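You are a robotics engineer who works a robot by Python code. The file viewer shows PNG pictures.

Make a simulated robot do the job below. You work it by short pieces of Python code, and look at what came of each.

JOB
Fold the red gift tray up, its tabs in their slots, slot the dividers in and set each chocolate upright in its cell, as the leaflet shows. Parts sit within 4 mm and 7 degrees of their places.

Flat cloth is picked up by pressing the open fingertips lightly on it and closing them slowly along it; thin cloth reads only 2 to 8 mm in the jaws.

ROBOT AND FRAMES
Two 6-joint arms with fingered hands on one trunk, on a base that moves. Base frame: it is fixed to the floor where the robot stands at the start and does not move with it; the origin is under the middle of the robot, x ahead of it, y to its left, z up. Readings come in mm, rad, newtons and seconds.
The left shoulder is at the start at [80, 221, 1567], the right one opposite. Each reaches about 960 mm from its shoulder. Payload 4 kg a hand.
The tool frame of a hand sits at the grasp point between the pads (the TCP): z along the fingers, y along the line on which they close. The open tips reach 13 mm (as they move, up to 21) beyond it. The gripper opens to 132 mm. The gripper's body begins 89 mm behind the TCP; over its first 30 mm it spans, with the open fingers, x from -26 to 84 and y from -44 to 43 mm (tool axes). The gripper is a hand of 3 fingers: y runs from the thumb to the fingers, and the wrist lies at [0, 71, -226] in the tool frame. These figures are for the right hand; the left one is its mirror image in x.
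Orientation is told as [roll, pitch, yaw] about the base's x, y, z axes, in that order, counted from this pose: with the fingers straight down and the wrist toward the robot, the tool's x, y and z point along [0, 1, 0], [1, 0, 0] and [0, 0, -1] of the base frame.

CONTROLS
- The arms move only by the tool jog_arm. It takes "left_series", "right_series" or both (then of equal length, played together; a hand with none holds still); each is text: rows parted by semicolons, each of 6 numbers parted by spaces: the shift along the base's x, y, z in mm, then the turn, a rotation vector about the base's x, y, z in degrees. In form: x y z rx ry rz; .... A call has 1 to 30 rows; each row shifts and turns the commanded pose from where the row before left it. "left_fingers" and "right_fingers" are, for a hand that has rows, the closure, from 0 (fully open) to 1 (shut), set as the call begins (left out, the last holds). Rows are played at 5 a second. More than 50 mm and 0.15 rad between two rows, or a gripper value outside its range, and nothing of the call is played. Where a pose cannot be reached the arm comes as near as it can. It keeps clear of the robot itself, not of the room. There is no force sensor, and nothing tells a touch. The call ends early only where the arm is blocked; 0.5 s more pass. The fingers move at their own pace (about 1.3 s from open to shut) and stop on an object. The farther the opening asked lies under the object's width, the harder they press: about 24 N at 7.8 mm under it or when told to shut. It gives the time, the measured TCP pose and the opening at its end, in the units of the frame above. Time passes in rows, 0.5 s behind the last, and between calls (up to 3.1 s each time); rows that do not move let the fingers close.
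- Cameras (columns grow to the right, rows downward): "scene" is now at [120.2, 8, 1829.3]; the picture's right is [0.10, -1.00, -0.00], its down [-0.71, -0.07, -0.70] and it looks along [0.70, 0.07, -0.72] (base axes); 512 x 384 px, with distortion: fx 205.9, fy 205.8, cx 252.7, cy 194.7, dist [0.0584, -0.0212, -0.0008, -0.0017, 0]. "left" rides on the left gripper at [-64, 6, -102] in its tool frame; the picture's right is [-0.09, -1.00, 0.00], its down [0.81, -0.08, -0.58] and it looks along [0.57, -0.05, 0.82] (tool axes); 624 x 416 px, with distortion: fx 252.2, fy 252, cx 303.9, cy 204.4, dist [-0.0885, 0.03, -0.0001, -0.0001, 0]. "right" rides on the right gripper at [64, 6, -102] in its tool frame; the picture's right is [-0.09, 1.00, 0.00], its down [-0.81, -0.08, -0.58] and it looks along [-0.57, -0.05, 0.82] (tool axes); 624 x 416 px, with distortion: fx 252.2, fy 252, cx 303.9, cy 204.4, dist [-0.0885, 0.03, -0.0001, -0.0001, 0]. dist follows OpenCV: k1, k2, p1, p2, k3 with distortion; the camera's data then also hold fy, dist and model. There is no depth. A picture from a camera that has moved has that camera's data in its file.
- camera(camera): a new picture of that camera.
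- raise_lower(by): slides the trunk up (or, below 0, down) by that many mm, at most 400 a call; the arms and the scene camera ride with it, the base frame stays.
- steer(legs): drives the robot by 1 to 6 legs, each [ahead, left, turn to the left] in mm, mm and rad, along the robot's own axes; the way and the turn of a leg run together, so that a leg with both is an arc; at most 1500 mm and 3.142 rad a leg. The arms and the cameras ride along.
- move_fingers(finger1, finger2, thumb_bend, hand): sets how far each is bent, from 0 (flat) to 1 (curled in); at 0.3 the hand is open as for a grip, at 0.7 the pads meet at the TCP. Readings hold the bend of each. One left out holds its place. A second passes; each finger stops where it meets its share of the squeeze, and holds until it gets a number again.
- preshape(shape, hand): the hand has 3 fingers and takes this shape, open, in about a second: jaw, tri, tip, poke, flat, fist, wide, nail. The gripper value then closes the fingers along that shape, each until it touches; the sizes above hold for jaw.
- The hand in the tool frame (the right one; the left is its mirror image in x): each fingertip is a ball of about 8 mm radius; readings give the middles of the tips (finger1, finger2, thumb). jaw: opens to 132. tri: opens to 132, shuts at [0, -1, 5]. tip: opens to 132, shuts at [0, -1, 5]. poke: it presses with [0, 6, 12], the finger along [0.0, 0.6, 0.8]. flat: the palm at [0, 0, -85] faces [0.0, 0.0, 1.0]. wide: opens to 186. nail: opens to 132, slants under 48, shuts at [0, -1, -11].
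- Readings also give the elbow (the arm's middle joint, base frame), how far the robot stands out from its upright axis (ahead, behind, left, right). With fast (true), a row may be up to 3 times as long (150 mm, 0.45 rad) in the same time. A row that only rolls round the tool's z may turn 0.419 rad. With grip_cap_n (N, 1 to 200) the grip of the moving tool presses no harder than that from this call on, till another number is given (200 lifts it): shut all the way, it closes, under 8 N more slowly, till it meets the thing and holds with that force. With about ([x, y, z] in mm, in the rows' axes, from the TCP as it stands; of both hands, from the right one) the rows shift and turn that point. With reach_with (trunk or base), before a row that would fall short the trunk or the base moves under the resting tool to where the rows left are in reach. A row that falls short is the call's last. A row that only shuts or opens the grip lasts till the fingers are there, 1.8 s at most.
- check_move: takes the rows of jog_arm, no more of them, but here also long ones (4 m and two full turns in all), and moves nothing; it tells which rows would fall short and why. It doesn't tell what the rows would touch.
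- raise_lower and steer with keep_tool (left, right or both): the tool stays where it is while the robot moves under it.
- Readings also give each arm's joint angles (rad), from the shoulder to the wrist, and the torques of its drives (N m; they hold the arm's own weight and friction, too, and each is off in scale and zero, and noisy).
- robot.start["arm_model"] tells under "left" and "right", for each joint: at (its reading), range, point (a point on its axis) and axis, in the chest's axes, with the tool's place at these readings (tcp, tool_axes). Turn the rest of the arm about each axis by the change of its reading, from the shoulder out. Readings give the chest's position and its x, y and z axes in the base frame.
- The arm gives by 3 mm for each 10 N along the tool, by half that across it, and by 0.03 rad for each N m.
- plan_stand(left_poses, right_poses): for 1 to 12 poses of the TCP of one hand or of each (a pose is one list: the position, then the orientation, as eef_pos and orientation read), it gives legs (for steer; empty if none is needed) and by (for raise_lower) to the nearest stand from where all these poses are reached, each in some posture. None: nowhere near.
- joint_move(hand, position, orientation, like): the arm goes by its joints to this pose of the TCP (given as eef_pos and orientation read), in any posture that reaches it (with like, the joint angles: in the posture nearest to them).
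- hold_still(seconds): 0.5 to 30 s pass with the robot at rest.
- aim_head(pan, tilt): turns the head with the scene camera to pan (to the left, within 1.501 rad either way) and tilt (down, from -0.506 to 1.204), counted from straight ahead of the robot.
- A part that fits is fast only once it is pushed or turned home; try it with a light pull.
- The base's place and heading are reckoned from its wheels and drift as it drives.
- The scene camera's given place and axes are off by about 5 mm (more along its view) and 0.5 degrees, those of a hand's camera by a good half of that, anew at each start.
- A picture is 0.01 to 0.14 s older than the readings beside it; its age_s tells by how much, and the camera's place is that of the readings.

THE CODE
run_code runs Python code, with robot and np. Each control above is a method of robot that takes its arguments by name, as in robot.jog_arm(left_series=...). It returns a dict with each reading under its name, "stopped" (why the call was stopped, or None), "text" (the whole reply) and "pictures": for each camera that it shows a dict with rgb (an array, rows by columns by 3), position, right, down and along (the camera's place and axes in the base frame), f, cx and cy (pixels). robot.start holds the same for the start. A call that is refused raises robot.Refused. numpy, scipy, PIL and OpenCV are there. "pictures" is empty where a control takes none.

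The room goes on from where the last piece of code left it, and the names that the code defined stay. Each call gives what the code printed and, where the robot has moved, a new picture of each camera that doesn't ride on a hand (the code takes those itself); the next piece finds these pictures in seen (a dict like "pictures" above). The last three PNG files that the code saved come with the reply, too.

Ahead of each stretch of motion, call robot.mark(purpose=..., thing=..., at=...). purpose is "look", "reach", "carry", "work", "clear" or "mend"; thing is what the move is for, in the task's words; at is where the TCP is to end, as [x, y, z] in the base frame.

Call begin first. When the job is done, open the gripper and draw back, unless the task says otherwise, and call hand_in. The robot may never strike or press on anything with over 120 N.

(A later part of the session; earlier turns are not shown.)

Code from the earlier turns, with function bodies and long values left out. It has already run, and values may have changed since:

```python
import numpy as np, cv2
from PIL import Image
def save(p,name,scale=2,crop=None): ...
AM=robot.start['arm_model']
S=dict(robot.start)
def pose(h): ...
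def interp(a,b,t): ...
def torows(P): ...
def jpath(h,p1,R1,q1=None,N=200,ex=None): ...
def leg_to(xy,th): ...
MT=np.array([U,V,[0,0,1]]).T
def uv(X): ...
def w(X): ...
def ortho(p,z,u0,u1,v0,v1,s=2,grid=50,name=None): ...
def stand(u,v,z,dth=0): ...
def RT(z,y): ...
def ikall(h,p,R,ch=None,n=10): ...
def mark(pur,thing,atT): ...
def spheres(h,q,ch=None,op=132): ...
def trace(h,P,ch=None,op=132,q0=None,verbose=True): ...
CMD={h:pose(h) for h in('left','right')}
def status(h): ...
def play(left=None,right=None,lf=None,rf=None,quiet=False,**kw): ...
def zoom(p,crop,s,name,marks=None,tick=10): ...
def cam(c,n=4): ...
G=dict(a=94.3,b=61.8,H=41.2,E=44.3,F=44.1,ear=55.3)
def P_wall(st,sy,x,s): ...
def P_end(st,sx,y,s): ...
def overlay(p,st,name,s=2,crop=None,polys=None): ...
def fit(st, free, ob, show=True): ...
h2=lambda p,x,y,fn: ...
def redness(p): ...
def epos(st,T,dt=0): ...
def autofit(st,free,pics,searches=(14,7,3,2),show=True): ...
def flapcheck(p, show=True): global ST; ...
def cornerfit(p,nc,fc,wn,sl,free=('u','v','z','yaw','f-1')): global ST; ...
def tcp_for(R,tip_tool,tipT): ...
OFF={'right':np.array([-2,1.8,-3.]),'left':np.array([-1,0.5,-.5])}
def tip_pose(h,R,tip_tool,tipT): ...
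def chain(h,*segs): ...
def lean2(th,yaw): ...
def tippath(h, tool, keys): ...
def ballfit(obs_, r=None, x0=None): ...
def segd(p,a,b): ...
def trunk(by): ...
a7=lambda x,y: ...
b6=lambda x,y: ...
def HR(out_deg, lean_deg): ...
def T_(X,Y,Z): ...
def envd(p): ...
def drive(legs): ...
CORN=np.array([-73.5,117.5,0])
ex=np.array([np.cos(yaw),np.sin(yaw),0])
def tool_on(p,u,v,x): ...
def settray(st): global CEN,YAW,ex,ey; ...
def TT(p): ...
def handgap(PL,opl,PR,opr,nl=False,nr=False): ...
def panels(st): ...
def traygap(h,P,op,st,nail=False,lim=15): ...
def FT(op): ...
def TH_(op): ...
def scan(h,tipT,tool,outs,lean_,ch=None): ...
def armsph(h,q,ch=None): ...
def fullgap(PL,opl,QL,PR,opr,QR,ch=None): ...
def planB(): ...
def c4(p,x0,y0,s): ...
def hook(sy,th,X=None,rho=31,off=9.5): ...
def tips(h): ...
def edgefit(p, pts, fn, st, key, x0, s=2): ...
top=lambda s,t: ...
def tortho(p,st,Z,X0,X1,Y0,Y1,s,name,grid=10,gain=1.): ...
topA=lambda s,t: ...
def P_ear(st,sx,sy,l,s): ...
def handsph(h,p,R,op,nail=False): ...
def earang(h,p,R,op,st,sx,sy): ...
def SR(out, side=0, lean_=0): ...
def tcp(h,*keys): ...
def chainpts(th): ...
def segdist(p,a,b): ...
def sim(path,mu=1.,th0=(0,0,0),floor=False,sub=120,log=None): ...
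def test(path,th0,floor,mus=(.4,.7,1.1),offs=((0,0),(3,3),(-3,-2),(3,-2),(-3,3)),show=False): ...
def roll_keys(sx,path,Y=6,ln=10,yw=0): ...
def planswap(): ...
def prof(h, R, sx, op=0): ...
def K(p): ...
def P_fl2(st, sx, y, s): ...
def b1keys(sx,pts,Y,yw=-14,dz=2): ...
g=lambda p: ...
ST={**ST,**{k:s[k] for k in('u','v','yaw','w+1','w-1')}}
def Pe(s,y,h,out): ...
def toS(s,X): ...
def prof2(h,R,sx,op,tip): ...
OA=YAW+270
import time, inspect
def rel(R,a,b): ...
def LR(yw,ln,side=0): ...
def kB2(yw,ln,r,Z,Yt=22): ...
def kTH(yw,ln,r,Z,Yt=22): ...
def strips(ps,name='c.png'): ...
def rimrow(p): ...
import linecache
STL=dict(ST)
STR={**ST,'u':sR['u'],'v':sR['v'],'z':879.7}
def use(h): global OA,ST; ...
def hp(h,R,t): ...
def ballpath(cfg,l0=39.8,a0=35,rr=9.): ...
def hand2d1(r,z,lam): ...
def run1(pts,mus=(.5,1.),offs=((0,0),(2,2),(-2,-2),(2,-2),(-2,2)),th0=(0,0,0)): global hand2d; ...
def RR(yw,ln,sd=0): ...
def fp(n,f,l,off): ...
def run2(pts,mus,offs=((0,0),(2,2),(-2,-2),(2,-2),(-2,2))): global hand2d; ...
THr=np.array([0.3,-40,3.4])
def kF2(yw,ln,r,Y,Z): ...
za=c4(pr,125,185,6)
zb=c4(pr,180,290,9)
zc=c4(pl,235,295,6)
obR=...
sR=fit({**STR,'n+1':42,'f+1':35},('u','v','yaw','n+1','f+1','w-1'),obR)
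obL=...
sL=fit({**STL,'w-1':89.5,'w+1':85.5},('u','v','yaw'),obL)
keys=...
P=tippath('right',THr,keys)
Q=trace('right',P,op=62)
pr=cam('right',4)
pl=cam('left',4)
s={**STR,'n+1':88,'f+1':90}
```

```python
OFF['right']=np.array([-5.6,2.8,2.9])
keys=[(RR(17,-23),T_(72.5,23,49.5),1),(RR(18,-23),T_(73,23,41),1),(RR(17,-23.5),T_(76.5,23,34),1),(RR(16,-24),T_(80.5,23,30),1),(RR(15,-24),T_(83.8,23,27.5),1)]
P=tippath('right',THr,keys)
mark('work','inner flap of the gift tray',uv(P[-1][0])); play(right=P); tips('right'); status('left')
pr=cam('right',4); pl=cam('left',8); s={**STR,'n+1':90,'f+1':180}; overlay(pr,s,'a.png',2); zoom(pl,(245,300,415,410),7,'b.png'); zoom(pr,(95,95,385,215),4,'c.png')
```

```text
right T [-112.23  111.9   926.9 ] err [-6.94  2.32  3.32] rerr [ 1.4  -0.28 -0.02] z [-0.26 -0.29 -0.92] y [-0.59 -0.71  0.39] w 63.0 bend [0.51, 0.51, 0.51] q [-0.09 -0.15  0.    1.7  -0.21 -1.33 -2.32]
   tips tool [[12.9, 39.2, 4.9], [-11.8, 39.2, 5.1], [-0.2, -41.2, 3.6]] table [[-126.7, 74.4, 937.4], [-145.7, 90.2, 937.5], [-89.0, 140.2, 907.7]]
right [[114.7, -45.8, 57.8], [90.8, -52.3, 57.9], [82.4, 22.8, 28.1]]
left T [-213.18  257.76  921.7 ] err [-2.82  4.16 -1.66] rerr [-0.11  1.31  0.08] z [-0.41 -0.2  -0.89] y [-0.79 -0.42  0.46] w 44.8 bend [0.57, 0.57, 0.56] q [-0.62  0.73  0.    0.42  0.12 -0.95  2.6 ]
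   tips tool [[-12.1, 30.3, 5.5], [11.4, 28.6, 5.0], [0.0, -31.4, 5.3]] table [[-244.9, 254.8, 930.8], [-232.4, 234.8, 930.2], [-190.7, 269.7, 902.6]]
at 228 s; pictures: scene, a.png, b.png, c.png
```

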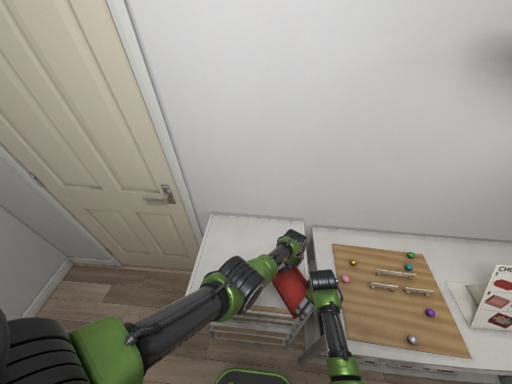

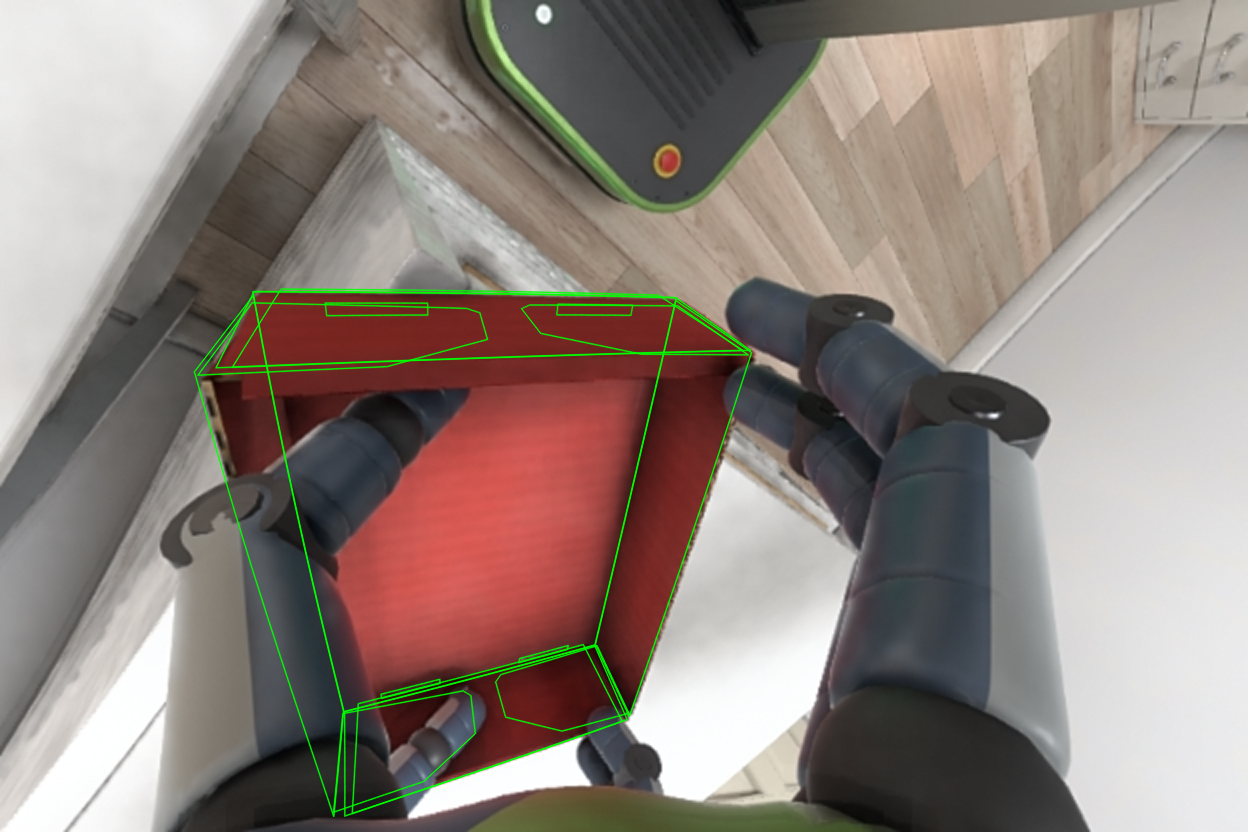

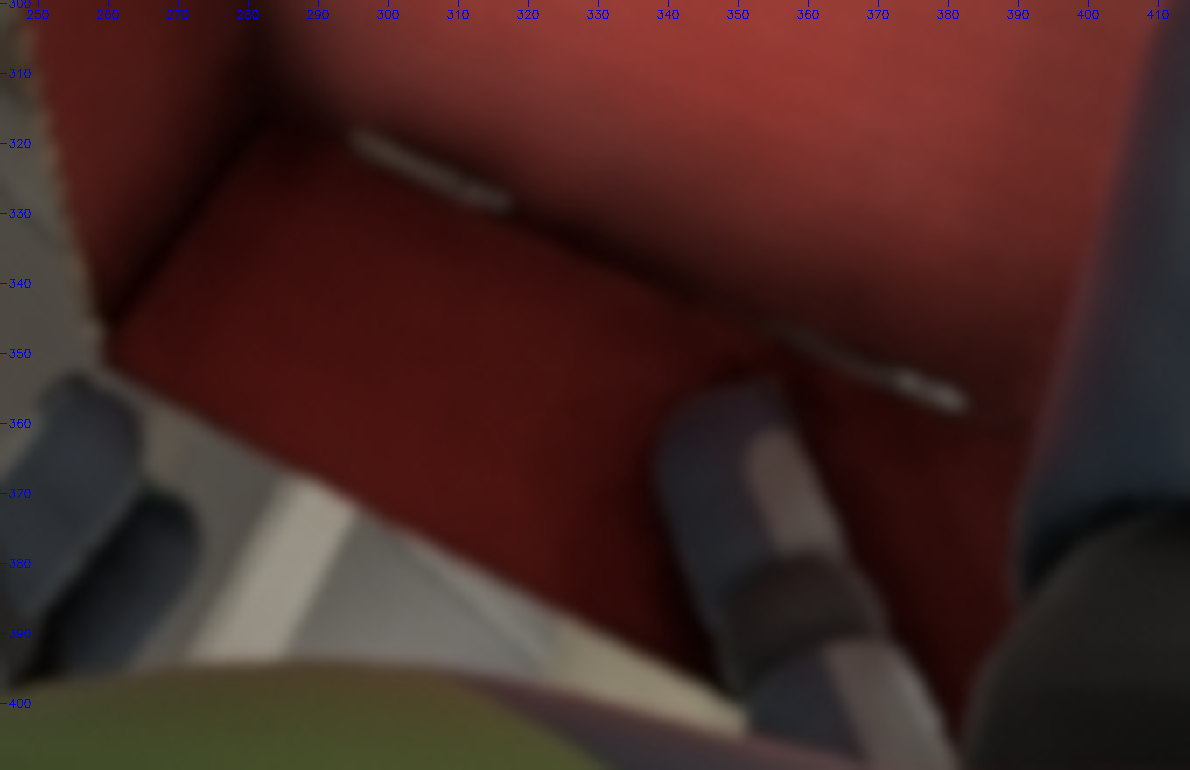

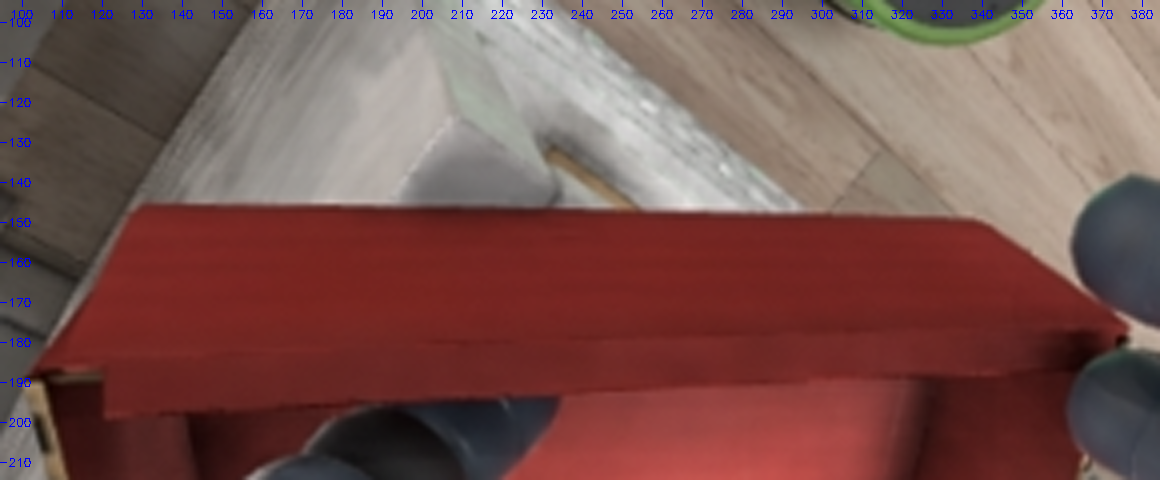

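```python
pl0=pl; THr=np.array([0.2,-35,3.8]); F2r=np.array([-12.2,34,5.0])
keys=[(RR(16.5,-24),T_(84,23,27.8),1),(RR(17.5,-24),T_(85,23,27.3),1),(RR(17.5,-24),T_(85.6,23,24),1),(RR(17.5,-24),T_(85.6,23,20.5),1),(RR(17.3,-24),T_(85.4,23,17.5),1)]
print([(TT(t)+rel(R,THr,F2r)).round(1).tolist() for R,t,n in keys])
P=tippath('right',THr,keys)
mark('work','tabs of the gift tray into their slots',uv(P[-1][0])); play(right=P,rf=1-52/132); tips('right'); status('left')
pr=cam('right',4); pl=cam('left',10); overlay(pr,s,'a.png',2); zoom(pl,(245,300,415,410),7,'b.png'); zoom(pr,(95,115,385,235),4,'c.png')
```

```text
[[90.2, -41.4, 54.8], [92.3, -41.3, 54.3], [92.9, -41.3, 51.0], [92.9, -41.3, 47.5], [92.5, -41.3, 44.5]]
right T [-106.6   117.64  921.2 ] err [-6.3   6.58  9.29] rerr [ 0.57  0.75 -0.15] z [-0.26 -0.31 -0.91] y [-0.55 -0.73  0.41] w 50.3 bend [0.56, 0.52, 0.56] q [-0.06 -0.13  0.    1.66 -0.18 -1.32 -2.39]
   tips tool [[12.0, 32.5, 4.7], [-12.4, 37.3, 4.2], [0.5, -32.3, 4.0]] table [[-116.4, 85.2, 929.9], [-138.2, 96.9, 932.7], [-89.3, 139.5, 904.4]]
right [[111.7, -31.1, 50.3], [89.6, -42.3, 53.1], [82.8, 22.2, 24.8]]
left T [-212.93  257.32  922.  ] err [-2.58  3.72 -1.36] rerr [-0.15  1.29 -0.01] z [-0.41 -0.2  -0.89] y [-0.79 -0.41  0.46] w 44.4 bend [0.57, 0.57, 0.56] q [-0.62  0.73  0.    0.42  0.12 -0.95  2.6 ]
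   tips tool [[-12.1, 30.3, 5.5], [11.4, 28.6, 5.0], [0.0, -31.4, 5.3]] table [[-244.6, 254.4, 931.1], [-232.2, 234.4, 930.5], [-190.4, 269.2, 902.9]]
at 229 s; pictures: scene, a.png, b.png, c.png
```

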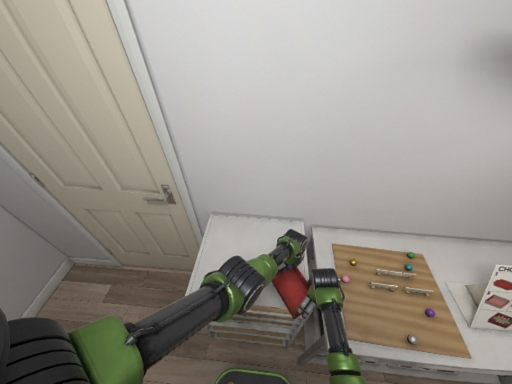

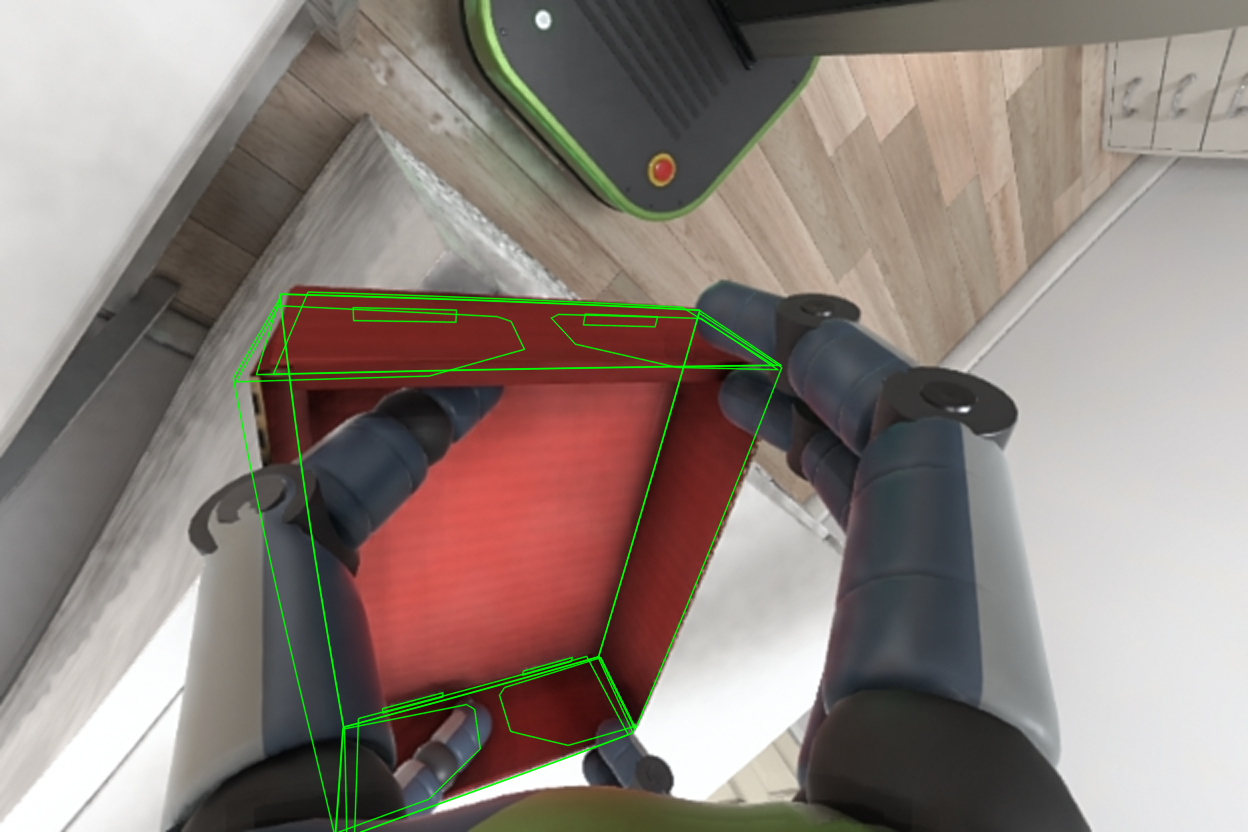

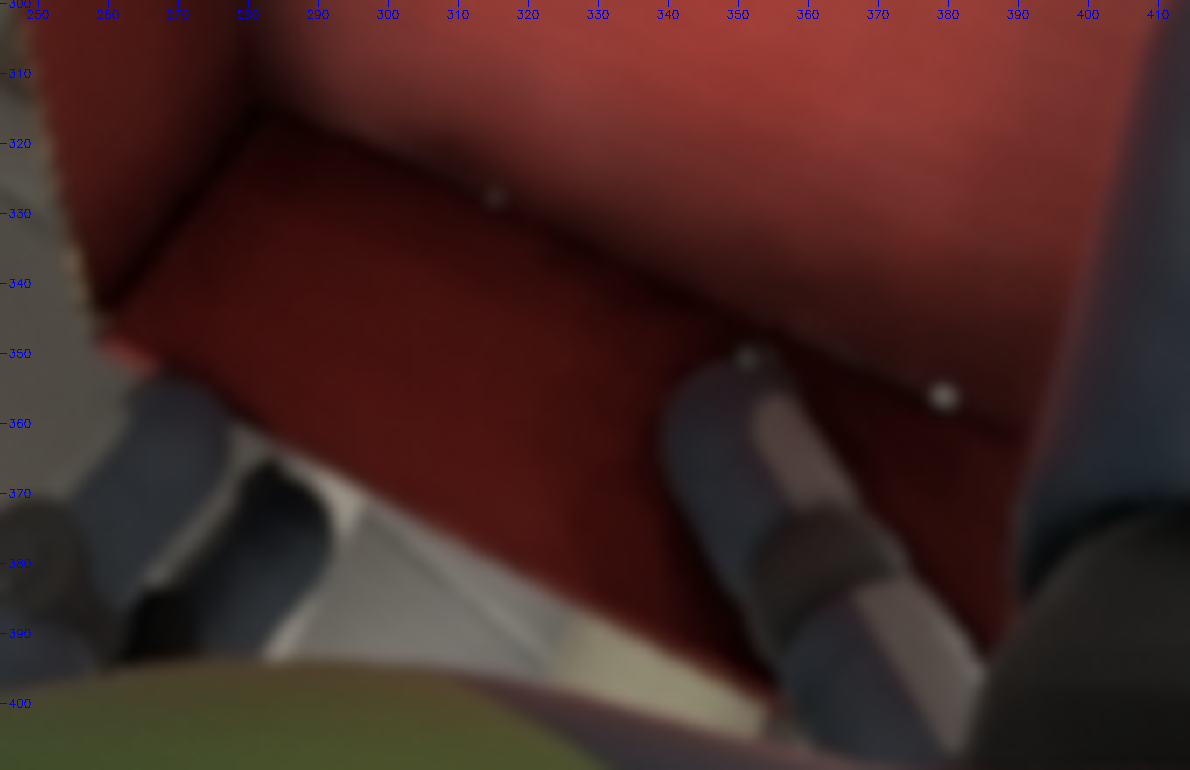

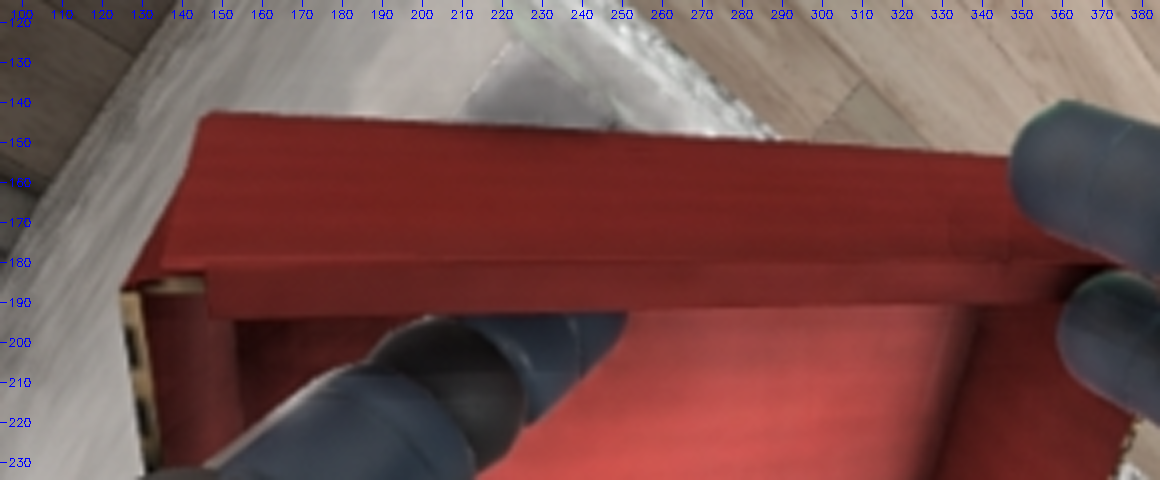

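```python
pl1=pl
keys=[(RR(22,-24),T_(80,23,19),1),(RR(22,-24),T_(77,23,27),1),(RR(20,-21),T_(74,23,40),1)]
P=tippath('right',THr,keys)
mark('clear','inner flap of the gift tray',uv(P[-1][0])); play(right=P); tips('right'); status('left')
pr=cam('right',4); pl=cam('left',10); overlay(pr,s,'a.png',2); zoom(pl,(245,300,415,410),7,'b.png'); save(pr,'c.png',2)
```

```text
right T [-111.1   121.43  935.8 ] err [-4.9   2.62  3.01] rerr [ 1.08 -0.1   0.18] z [-0.2  -0.28 -0.94] y [-0.53 -0.77  0.34] w 51.3 bend [0.54, 0.55, 0.54] q [-0.11 -0.15  0.    1.73 -0.23 -1.32 -2.38]
   tips tool [[12.4, 33.3, 4.6], [-12.3, 33.6, 6.0], [-0.3, -35.3, 3.8]] table [[-119.6, 87.3, 942.8], [-140.3, 100.8, 941.8], [-93.3, 147.9, 920.1]]
right [[108.1, -32.6, 63.2], [85.2, -41.8, 62.2], [73.7, 23.7, 40.5]]
left T [-212.64  257.82  921.7 ] err [-2.29  4.22 -1.66] rerr [-0.11  1.31 -0.03] z [-0.41 -0.2  -0.89] y [-0.79 -0.41  0.46] w 43.3 bend [0.57, 0.57, 0.57] q [-0.62  0.73  0.    0.42  0.12 -0.95  2.6 ]
   tips tool [[-12.1, 30.3, 5.5], [11.4, 28.6, 5.0], [0.0, -31.4, 5.3]] table [[-244.3, 254.9, 930.8], [-231.9, 234.9, 930.2], [-190.1, 269.7, 902.6]]
at 231 s; pictures: scene, a.png, b.png, c.png
```

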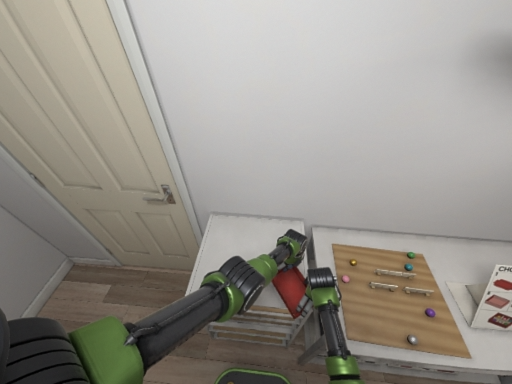

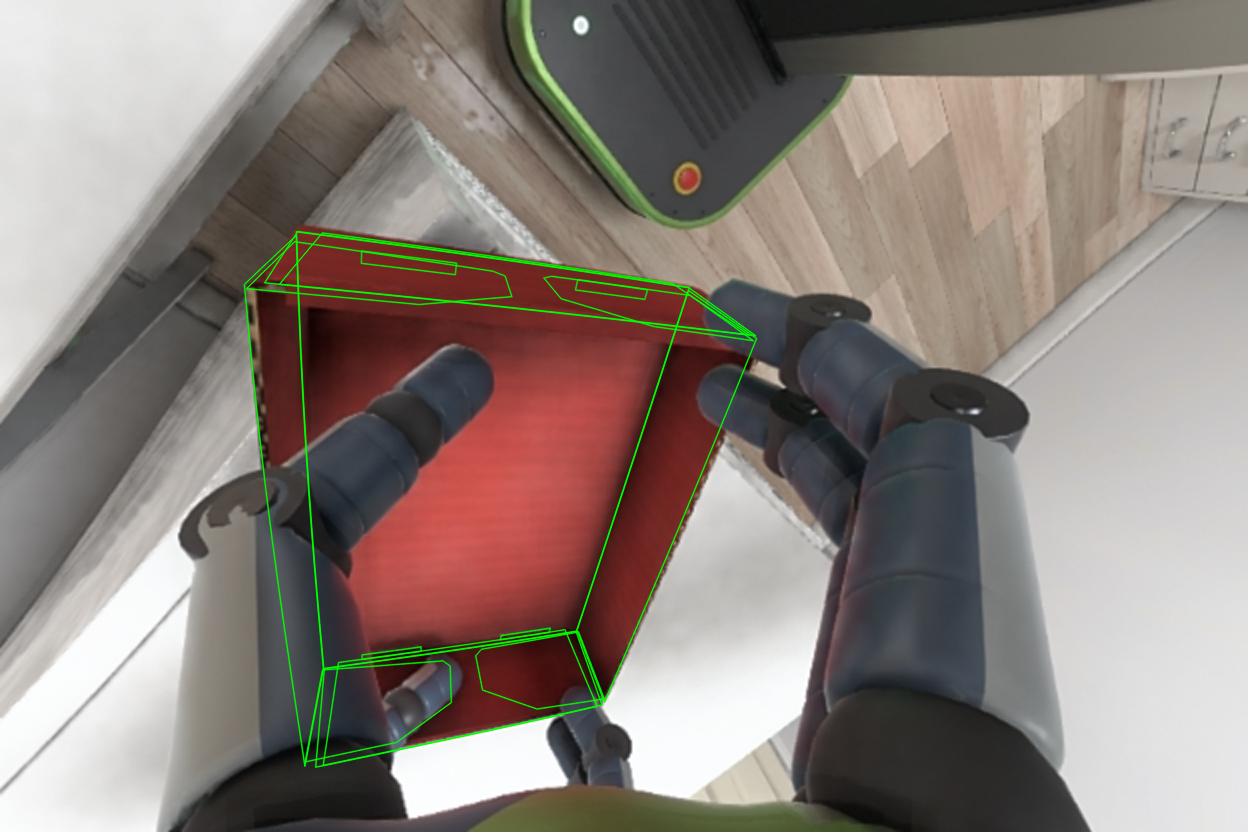

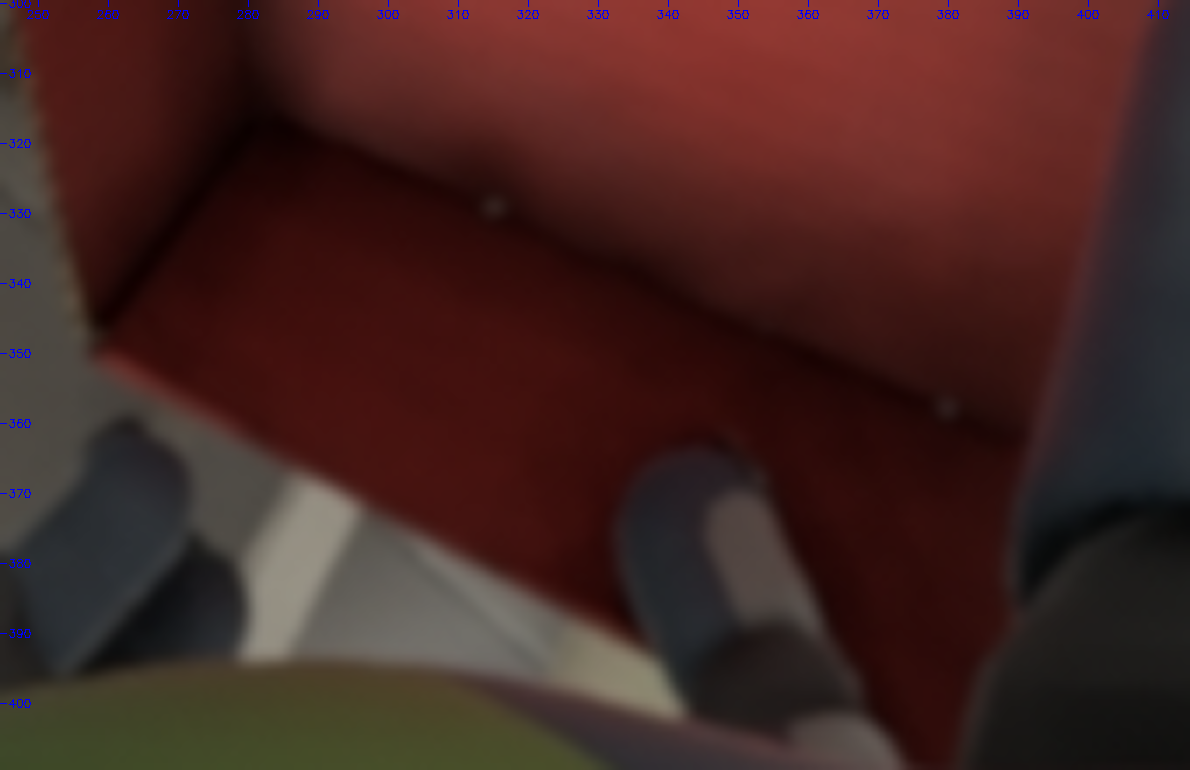

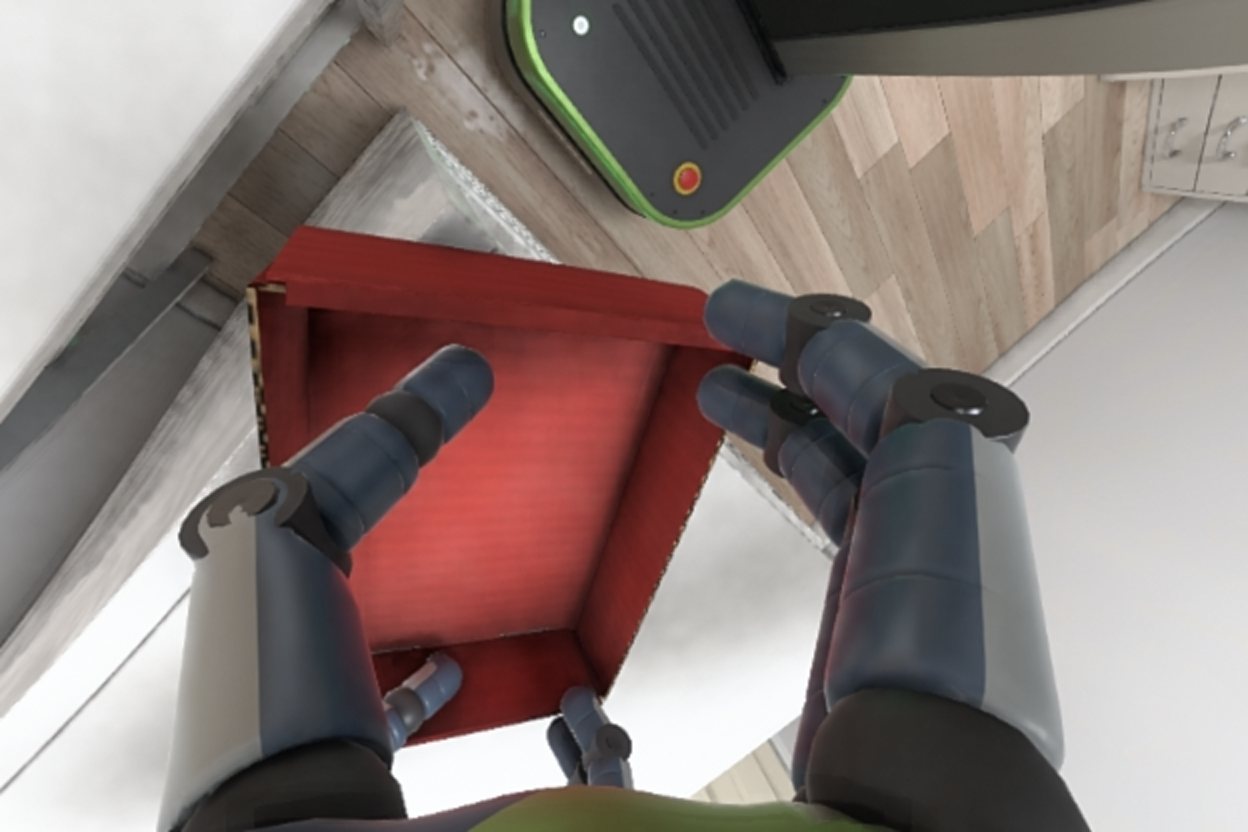

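```python
import re
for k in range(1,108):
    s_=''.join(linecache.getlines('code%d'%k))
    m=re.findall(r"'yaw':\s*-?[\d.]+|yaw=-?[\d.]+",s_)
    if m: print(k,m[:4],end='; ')
p0=robot.start['pictures']['scene']; print(p0['rgb'].shape)
Image.fromarray(cv2.resize(p0['rgb'],None,fx=2.4,fy=2.4,interpolation=cv2.INTER_CUBIC)).save('a.png')
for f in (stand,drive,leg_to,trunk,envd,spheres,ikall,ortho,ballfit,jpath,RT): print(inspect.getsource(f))
print({h:np.array(AM[h]['range']).round(2).tolist() for h in AM})
```

```text
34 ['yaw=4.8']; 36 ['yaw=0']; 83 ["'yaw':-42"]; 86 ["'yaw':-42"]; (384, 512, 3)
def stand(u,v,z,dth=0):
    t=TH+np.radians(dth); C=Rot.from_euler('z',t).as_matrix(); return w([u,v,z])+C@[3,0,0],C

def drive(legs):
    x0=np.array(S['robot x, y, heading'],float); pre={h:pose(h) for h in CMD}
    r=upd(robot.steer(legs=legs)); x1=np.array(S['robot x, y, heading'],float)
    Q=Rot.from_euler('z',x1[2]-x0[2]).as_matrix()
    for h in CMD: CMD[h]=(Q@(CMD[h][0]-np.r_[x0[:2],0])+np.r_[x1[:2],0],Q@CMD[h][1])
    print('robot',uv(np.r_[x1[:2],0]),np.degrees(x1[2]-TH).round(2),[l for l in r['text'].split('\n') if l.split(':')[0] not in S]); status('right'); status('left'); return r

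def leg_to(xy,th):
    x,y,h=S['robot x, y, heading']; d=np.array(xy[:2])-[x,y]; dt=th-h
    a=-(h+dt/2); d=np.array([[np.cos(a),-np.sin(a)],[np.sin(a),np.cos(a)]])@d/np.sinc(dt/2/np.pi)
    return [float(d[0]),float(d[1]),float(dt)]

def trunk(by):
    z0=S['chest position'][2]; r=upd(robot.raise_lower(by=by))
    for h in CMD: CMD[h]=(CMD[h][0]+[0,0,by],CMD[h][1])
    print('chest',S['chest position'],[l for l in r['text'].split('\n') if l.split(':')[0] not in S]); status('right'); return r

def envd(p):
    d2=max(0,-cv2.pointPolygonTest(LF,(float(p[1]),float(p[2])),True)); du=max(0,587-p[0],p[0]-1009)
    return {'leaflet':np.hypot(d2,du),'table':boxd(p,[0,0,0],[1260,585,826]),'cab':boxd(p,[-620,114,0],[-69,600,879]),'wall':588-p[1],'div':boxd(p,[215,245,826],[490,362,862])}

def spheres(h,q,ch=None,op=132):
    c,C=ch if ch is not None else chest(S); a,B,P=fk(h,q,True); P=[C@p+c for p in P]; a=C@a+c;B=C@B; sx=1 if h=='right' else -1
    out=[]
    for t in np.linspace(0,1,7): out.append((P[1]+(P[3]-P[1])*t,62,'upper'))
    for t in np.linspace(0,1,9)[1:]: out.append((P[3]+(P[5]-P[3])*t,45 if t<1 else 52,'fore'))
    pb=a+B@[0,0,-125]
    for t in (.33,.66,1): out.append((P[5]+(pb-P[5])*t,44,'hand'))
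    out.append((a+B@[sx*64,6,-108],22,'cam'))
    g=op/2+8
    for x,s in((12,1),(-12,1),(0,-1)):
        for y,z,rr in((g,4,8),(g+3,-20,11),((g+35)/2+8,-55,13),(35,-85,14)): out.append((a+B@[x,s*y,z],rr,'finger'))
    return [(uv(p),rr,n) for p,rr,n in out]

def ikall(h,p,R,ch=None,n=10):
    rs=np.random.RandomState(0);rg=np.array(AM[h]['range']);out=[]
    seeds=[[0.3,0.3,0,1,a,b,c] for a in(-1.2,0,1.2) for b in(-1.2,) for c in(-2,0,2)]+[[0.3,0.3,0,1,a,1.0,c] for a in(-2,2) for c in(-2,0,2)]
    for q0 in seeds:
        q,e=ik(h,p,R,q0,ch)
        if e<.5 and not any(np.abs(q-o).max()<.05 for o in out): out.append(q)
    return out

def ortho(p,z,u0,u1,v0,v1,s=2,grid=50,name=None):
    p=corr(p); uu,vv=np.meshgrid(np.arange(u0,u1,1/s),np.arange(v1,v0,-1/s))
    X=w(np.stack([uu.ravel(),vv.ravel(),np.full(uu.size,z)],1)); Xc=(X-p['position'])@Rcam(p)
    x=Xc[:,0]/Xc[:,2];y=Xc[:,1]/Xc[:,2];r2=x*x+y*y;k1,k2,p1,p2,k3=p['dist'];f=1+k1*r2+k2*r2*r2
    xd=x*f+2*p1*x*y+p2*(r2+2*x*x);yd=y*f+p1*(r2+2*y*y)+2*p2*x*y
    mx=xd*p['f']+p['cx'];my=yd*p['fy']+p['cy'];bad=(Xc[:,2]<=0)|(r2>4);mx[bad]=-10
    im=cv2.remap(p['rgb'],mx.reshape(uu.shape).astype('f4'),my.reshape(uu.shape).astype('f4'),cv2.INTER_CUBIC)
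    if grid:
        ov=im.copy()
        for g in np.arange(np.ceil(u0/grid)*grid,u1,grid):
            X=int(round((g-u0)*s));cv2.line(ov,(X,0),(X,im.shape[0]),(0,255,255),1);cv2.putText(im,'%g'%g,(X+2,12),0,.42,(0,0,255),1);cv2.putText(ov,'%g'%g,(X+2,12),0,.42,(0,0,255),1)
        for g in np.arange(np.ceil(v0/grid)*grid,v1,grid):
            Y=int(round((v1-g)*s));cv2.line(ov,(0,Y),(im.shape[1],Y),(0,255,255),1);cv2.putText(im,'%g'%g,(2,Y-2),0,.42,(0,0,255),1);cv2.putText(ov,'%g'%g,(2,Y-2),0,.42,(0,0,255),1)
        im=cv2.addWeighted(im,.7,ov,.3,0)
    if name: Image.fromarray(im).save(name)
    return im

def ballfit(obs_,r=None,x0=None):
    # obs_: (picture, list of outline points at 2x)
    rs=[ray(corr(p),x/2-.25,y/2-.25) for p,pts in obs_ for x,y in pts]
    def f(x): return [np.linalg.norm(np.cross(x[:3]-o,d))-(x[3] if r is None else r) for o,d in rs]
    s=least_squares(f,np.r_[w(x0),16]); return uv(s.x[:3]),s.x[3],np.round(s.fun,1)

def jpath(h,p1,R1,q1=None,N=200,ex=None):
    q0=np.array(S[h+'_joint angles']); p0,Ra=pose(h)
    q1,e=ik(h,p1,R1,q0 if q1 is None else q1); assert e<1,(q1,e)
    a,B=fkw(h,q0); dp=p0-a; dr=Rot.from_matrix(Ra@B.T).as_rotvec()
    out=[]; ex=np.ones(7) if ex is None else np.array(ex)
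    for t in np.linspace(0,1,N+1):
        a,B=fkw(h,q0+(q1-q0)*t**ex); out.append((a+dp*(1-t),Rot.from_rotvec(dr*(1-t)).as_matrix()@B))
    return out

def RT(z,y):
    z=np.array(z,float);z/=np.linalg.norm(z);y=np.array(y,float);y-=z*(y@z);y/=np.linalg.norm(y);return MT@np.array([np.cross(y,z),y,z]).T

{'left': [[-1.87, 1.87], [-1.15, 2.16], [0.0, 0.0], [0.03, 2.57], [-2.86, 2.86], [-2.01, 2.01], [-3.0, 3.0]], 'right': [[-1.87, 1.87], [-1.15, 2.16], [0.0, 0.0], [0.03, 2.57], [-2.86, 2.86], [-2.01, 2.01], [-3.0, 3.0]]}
at 231 s; pictures: a.png
```

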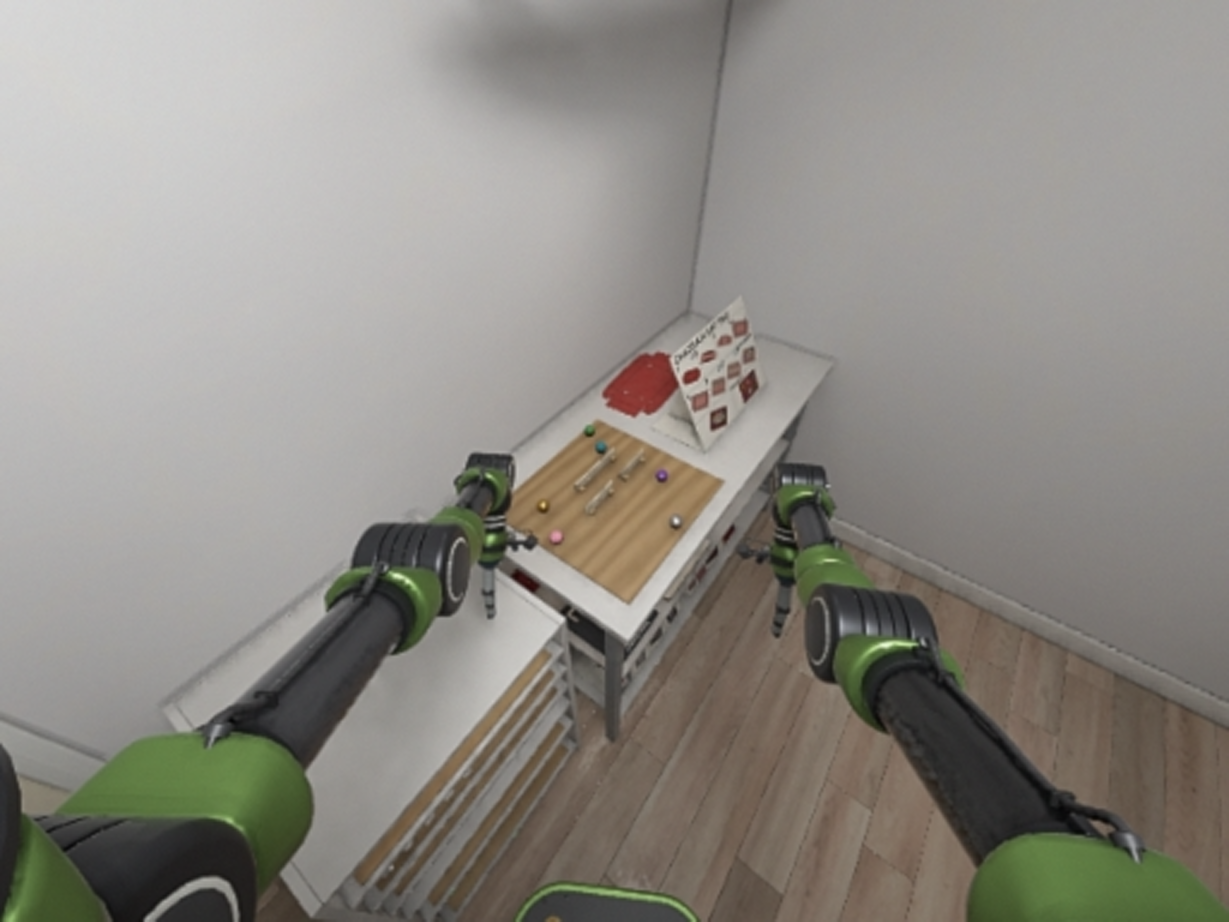

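```python
def scanout(h,t,ch,outs=range(0,360,15),lean_=0):
    res=[]
    for o in outs:
        qs=ikall(h,w(t),HR(o,lean_),ch); qs=[q for q in qs if q[5]<0]
        res.append('%d:%s'%(o,'%.1f/%.1f'%(qs[0][6],qs[0][5]) if qs else '--'))
    return ' '.join(res)
for bu,bz in ((250,1583),(250,1480)):
    ch=stand(bu,-280,bz); print('base',bu,bz)
    for h,t in (('right',(200,160,860)),('right',(427,267,855)),('left',(200,160,860)),('left',(300,337,855))):
        print(h,t,scanout(h,t,ch,range(0,360,30)))
print(S['chest position'],uv(S['chest position']), [k for k in S.keys()])
```

```text
base 250 1583
right (200, 160, 860) 0:1.8/-1.0 30:1.3/-1.3 60:0.9/-1.6 90:0.5/-1.7 120:-- 150:-0.3/-1.7 180:-0.7/-1.6 210:-1.1/-1.5 240:-1.6/-1.2 270:-2.1/-0.8 300:-2.9/-0.6 330:2.4/-0.7
right (427, 267, 855) 0:1.3/-1.3 30:0.8/-1.5 60:-- 90:-- 120:-- 150:-0.7/-1.5 180:-1.1/-1.4 210:-1.6/-1.1 240:-2.1/-0.8 270:-3.0/-0.6 300:2.3/-0.7 330:1.7/-1.0
left (200, 160, 860) 0:-0.9/-1.7 30:-0.5/-1.8 60:-0.1/-1.9 90:0.4/-1.9 120:0.8/-1.7 150:1.2/-1.5 180:1.6/-1.2 210:2.1/-0.9 240:3.0/-0.6 270:-2.3/-0.8 300:-1.7/-1.1 330:-1.3/-1.4
left (300, 337, 855) 0:-- 30:-- 60:-- 90:-- 120:-- 150:-- 180:-- 210:-- 240:-- 270:-- 300:-- 330:--
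base 250 1480
right (200, 160, 860) 0:2.0/-1.3 30:1.5/-1.6 60:1.1/-1.9 90:-- 120:-- 150:-- 180:-0.9/-2.0 210:-1.4/-1.7 240:-1.8/-1.4 270:-2.3/-1.1 300:-3.0/-0.9 330:2.6/-1.0
right (427, 267, 855) 0:1.5/-1.6 30:1.1/-1.9 60:-- 90:-- 120:-- 150:-0.9/-1.9 180:-1.4/-1.7 210:-1.8/-1.4 240:-2.3/-1.1 270:-3.0/-0.9 300:2.5/-1.0 330:2.0/-1.3
left (200, 160, 860) 0:-1.1/-2.0 30:-- 60:-- 90:-- 120:-- 150:1.4/-1.8 180:1.8/-1.4 210:2.3/-1.1 240:-- 270:-2.5/-1.0 300:-2.0/-1.3 330:-1.5/-1.7
left (300, 337, 855) 0:-- 30:-- 60:-- 90:-- 120:-- 150:-- 180:1.7/-1.2 210:2.3/-0.9 240:-- 270:-2.4/-0.9 300:-1.8/-1.1 330:--
[185.7, -107.8, 1582.0] [-283.76 -276.19 1582.  ] ['stopped', 'text', 'clock', 'left_eef_pos', 'left_orientation', 'left_grip_width', 'left_shape', 'left_bend', 'left_fingertips', 'left_joint angles', 'left_joint torques', 'left_elbow', 'right_eef_pos', 'right_orientation', 'right_grip_width', 'right_shape', 'right_bend', 'right_fingertips', 'right_joint angles', 'right_joint torques', 'right_elbow', "right joints allow a turn about the tool's z of", 'trunk travel left (down, up)', 'robot x, y, heading', 'stands out', 'chest position', 'chest axes', 'head pan, tilt']
at 231 s; pictures: none, as the robot has not moved
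```

```python
use('left'); OFF['left']=np.array([-3.5,2.7,-6.5])
pL=uv(CMD['left'][0])+OFF['left']; RL0=CMD['left'][1]; RLp=HR(195,0)
Ri=lambda A,B,t:interp((np.zeros(3),A),(np.zeros(3),B),t)[1]
PL=tcp('left',(RL0,pL+[0,0,14]+2*ex,1),(RL0,pL+[-2,0,52]+5*ex,1),(Ri(RL0,RLp,.12),pL+[-30,-12,84],1),(RLp,np.array([-560,30,1060.]),10))
use('right'); OFF['right']=np.array([-5.6,2.6,2.5]); RG=HR(OA,0)
PR=tcp('right',(RR(19,-19),T_(84,-8,78),1),(RR(17,-16),T_(80,-7,84),2),(RR(8,-7),T_(45,-2,82),3),(RG,T_(6,1,72),3),(RG,T_(2,1,62),1))
QL=trace('left',PL,op=44); QR=trace('right',PR,op=132); print(fullgap(PL,44,QL,PR,132,QR)); print(np.abs(np.array(torows(PL))).max(0).round(1))
STR.update({'n+1':90,'f+1':180,'g+1':90,'e+1+1':90,'e+1-1':90}); STL.update({'n+1':90,'f+1':180,'g+1':90,'e+1+1':90,'e+1-1':90})
print(traygap('right',PR[1:],132,STR,lim=10)); use('left'); print(traygap('left',PL[2:],44,STL,lim=10)); use('right')
for bz in (1583,1540):
    ch=stand(270,-280,bz); print(bz)
    for nm,t,o in (('tray',(200,160,862),270),('long',(355,337,855),270),('sA',(276,272,855),270),('sB',(427,267,855),270),('insA',(170,160,856),180),('insB',(230,160,856),180)):
        qs=[q for q in ikall('right',w(t),HR(o,0),ch) if q[5]<0]; print('  ',nm,[q.round(2).tolist() for q in qs])
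```

```text
left ikerr 0.0 maxdq 0.33 q6 -1.98 -0.96 q7 1.6 2.63 {'leaflet': (704, 'hand', 1), 'table': (190, 'finger', 0), 'cab': (20, 'finger', 0), 'wall': (236, 'cam', 0), 'div': (370, 'finger', 0)}
right ikerr 0.0 maxdq 0.10 q6 -1.44 -1.33 q7 -2.4 -1.74 {'leaflet': (614, 'cam', 0), 'table': (94, 'finger', 0), 'cab': (16, 'finger', 0), 'wall': (342, 'finger', 10), 'div': (278, 'finger', 0)}
(46.7, 'fore', 'wrist', 1)
[38.   8.  38.   0.4  3.1  1.5]
{'w+1': (2.9, 'thumb tip', 0)}
{}
1583
   tray [[-0.79, 0.15, 0.0, 1.14, -0.64, -0.87, -2.04]]
   long [[-0.28, 0.44, 0.0, 0.68, -0.4, -0.48, -2.57]]
   sA [[-0.49, 0.31, 0.0, 0.89, -0.53, -0.64, -2.31]]
   sB [[-0.16, 0.13, 0.0, 1.14, -0.18, -0.59, -2.87]]
   insA []
   insB [[-0.74, 0.46, 0.0, 0.66, -0.49, -1.63, -0.73]]
1540
   tray [[-0.79, 0.11, 0.0, 1.32, -0.58, -0.98, -2.14]]
   long [[-0.28, 0.35, 0.0, 0.96, -0.29, -0.66, -2.69]]
   sA [[-0.49, 0.25, 0.0, 1.11, -0.44, -0.78, -2.43]]
   sB [[-0.16, 0.09, 0.0, 1.32, -0.15, -0.73, -2.9]]
   insA [[-0.83, 0.55, 0.0, 0.65, -0.45, -1.73, -0.7]]
   insB [[-0.74, 0.36, 0.0, 0.95, -0.51, -1.8, -0.82]]
at 231 s; pictures: none, as the robot has not moved
```

```python
use('left'); RLp=HR(215,10)
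PL=tcp('left',(RL0,pL+[0,0,14]+2*ex,1),(RL0,pL+[-2,0,52]+5*ex,1),(Ri(RL0,RLp,.12),pL+[-30,-12,80],1),(RLp,np.array([-560,40,1040.]),9))
use('right')
PR=tcp('right',(RR(19,-17),T_(84,-10,84),1),(RR(16,-13),T_(78,-9,90),2),(RR(8,-6),T_(45,-3,84),3),(RG,T_(6,1,72),3),(RG,T_(2,1,62),1))
QL=trace('left',PL,op=44); QR=trace('right',PR,op=132); print(fullgap(PL,44,QL,PR,132,QR))
mark('reach','gift tray',uv(PR[-1][0])); play(left=PL,right=PR,rf=0); tips('right')
pr=cam('right',6); overlay(pr,STR,'a.png',2); save(pr,'b.png',2)
```

```text
left ikerr 0.0 maxdq 0.35 q6 -1.74 -0.96 q7 1.7 2.63 {'leaflet': (704, 'hand', 1), 'table': (190, 'finger', 0), 'cab': (20, 'finger', 0), 'wall': (236, 'cam', 0), 'div': (370, 'finger', 0)}
right ikerr 0.0 maxdq 0.12 q6 -1.44 -1.33 q7 -2.4 -1.74 {'leaflet': (614, 'cam', 0), 'table': (94, 'finger', 0), 'cab': (16, 'finger', 0), 'wall': (342, 'finger', 10), 'div': (278, 'finger', 0)}
(44.1, 'fore', 'wrist', 2)
left T [-556.88   40.35 1041.3 ] err [-0.38  3.05 -5.2 ] rerr [-0.2   0.18  0.34] z [ 0.14  0.1  -0.99] y [-0.8  -0.57 -0.17] w 44.0 bend [0.57, 0.57, 0.56] q [ 0.65 -0.42  0.    2.18  0.88 -1.73  1.69]
   tips tool [[-12.1, 30.3, 5.5], [11.4, 28.6, 5.0], [0.0, -31.4, 5.3]] table [[-587.5, 33.5, 1030.7], [-572.6, 15.2, 1031.5], [-530.9, 58.8, 1041.4]]
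right T [-152.74  194.4   941.4 ] err [-5.3   3.51  2.3 ] rerr [ 0.72 -0.33  0.56] z [ 0.01  0.01 -1.  ] y [-0.81 -0.58 -0.01] w 131.9 bend [0.29, 0.3, 0.3] q [-0.39 -0.02  0.    1.58 -0.7  -1.42 -1.73]
   tips tool [[12.1, 74.1, 6.0], [-11.7, 73.3, 4.7], [0.2, -75.5, 4.2]] table [[-205.9, 141.5, 934.4], [-219.1, 161.3, 935.9], [-91.2, 238.2, 938.1]]
right [[14.2, -72.1, 54.8], [-9.6, -71.6, 56.3], [0.9, 77.3, 58.5]]
at 234 s; pictures: scene, a.png, b.png
```

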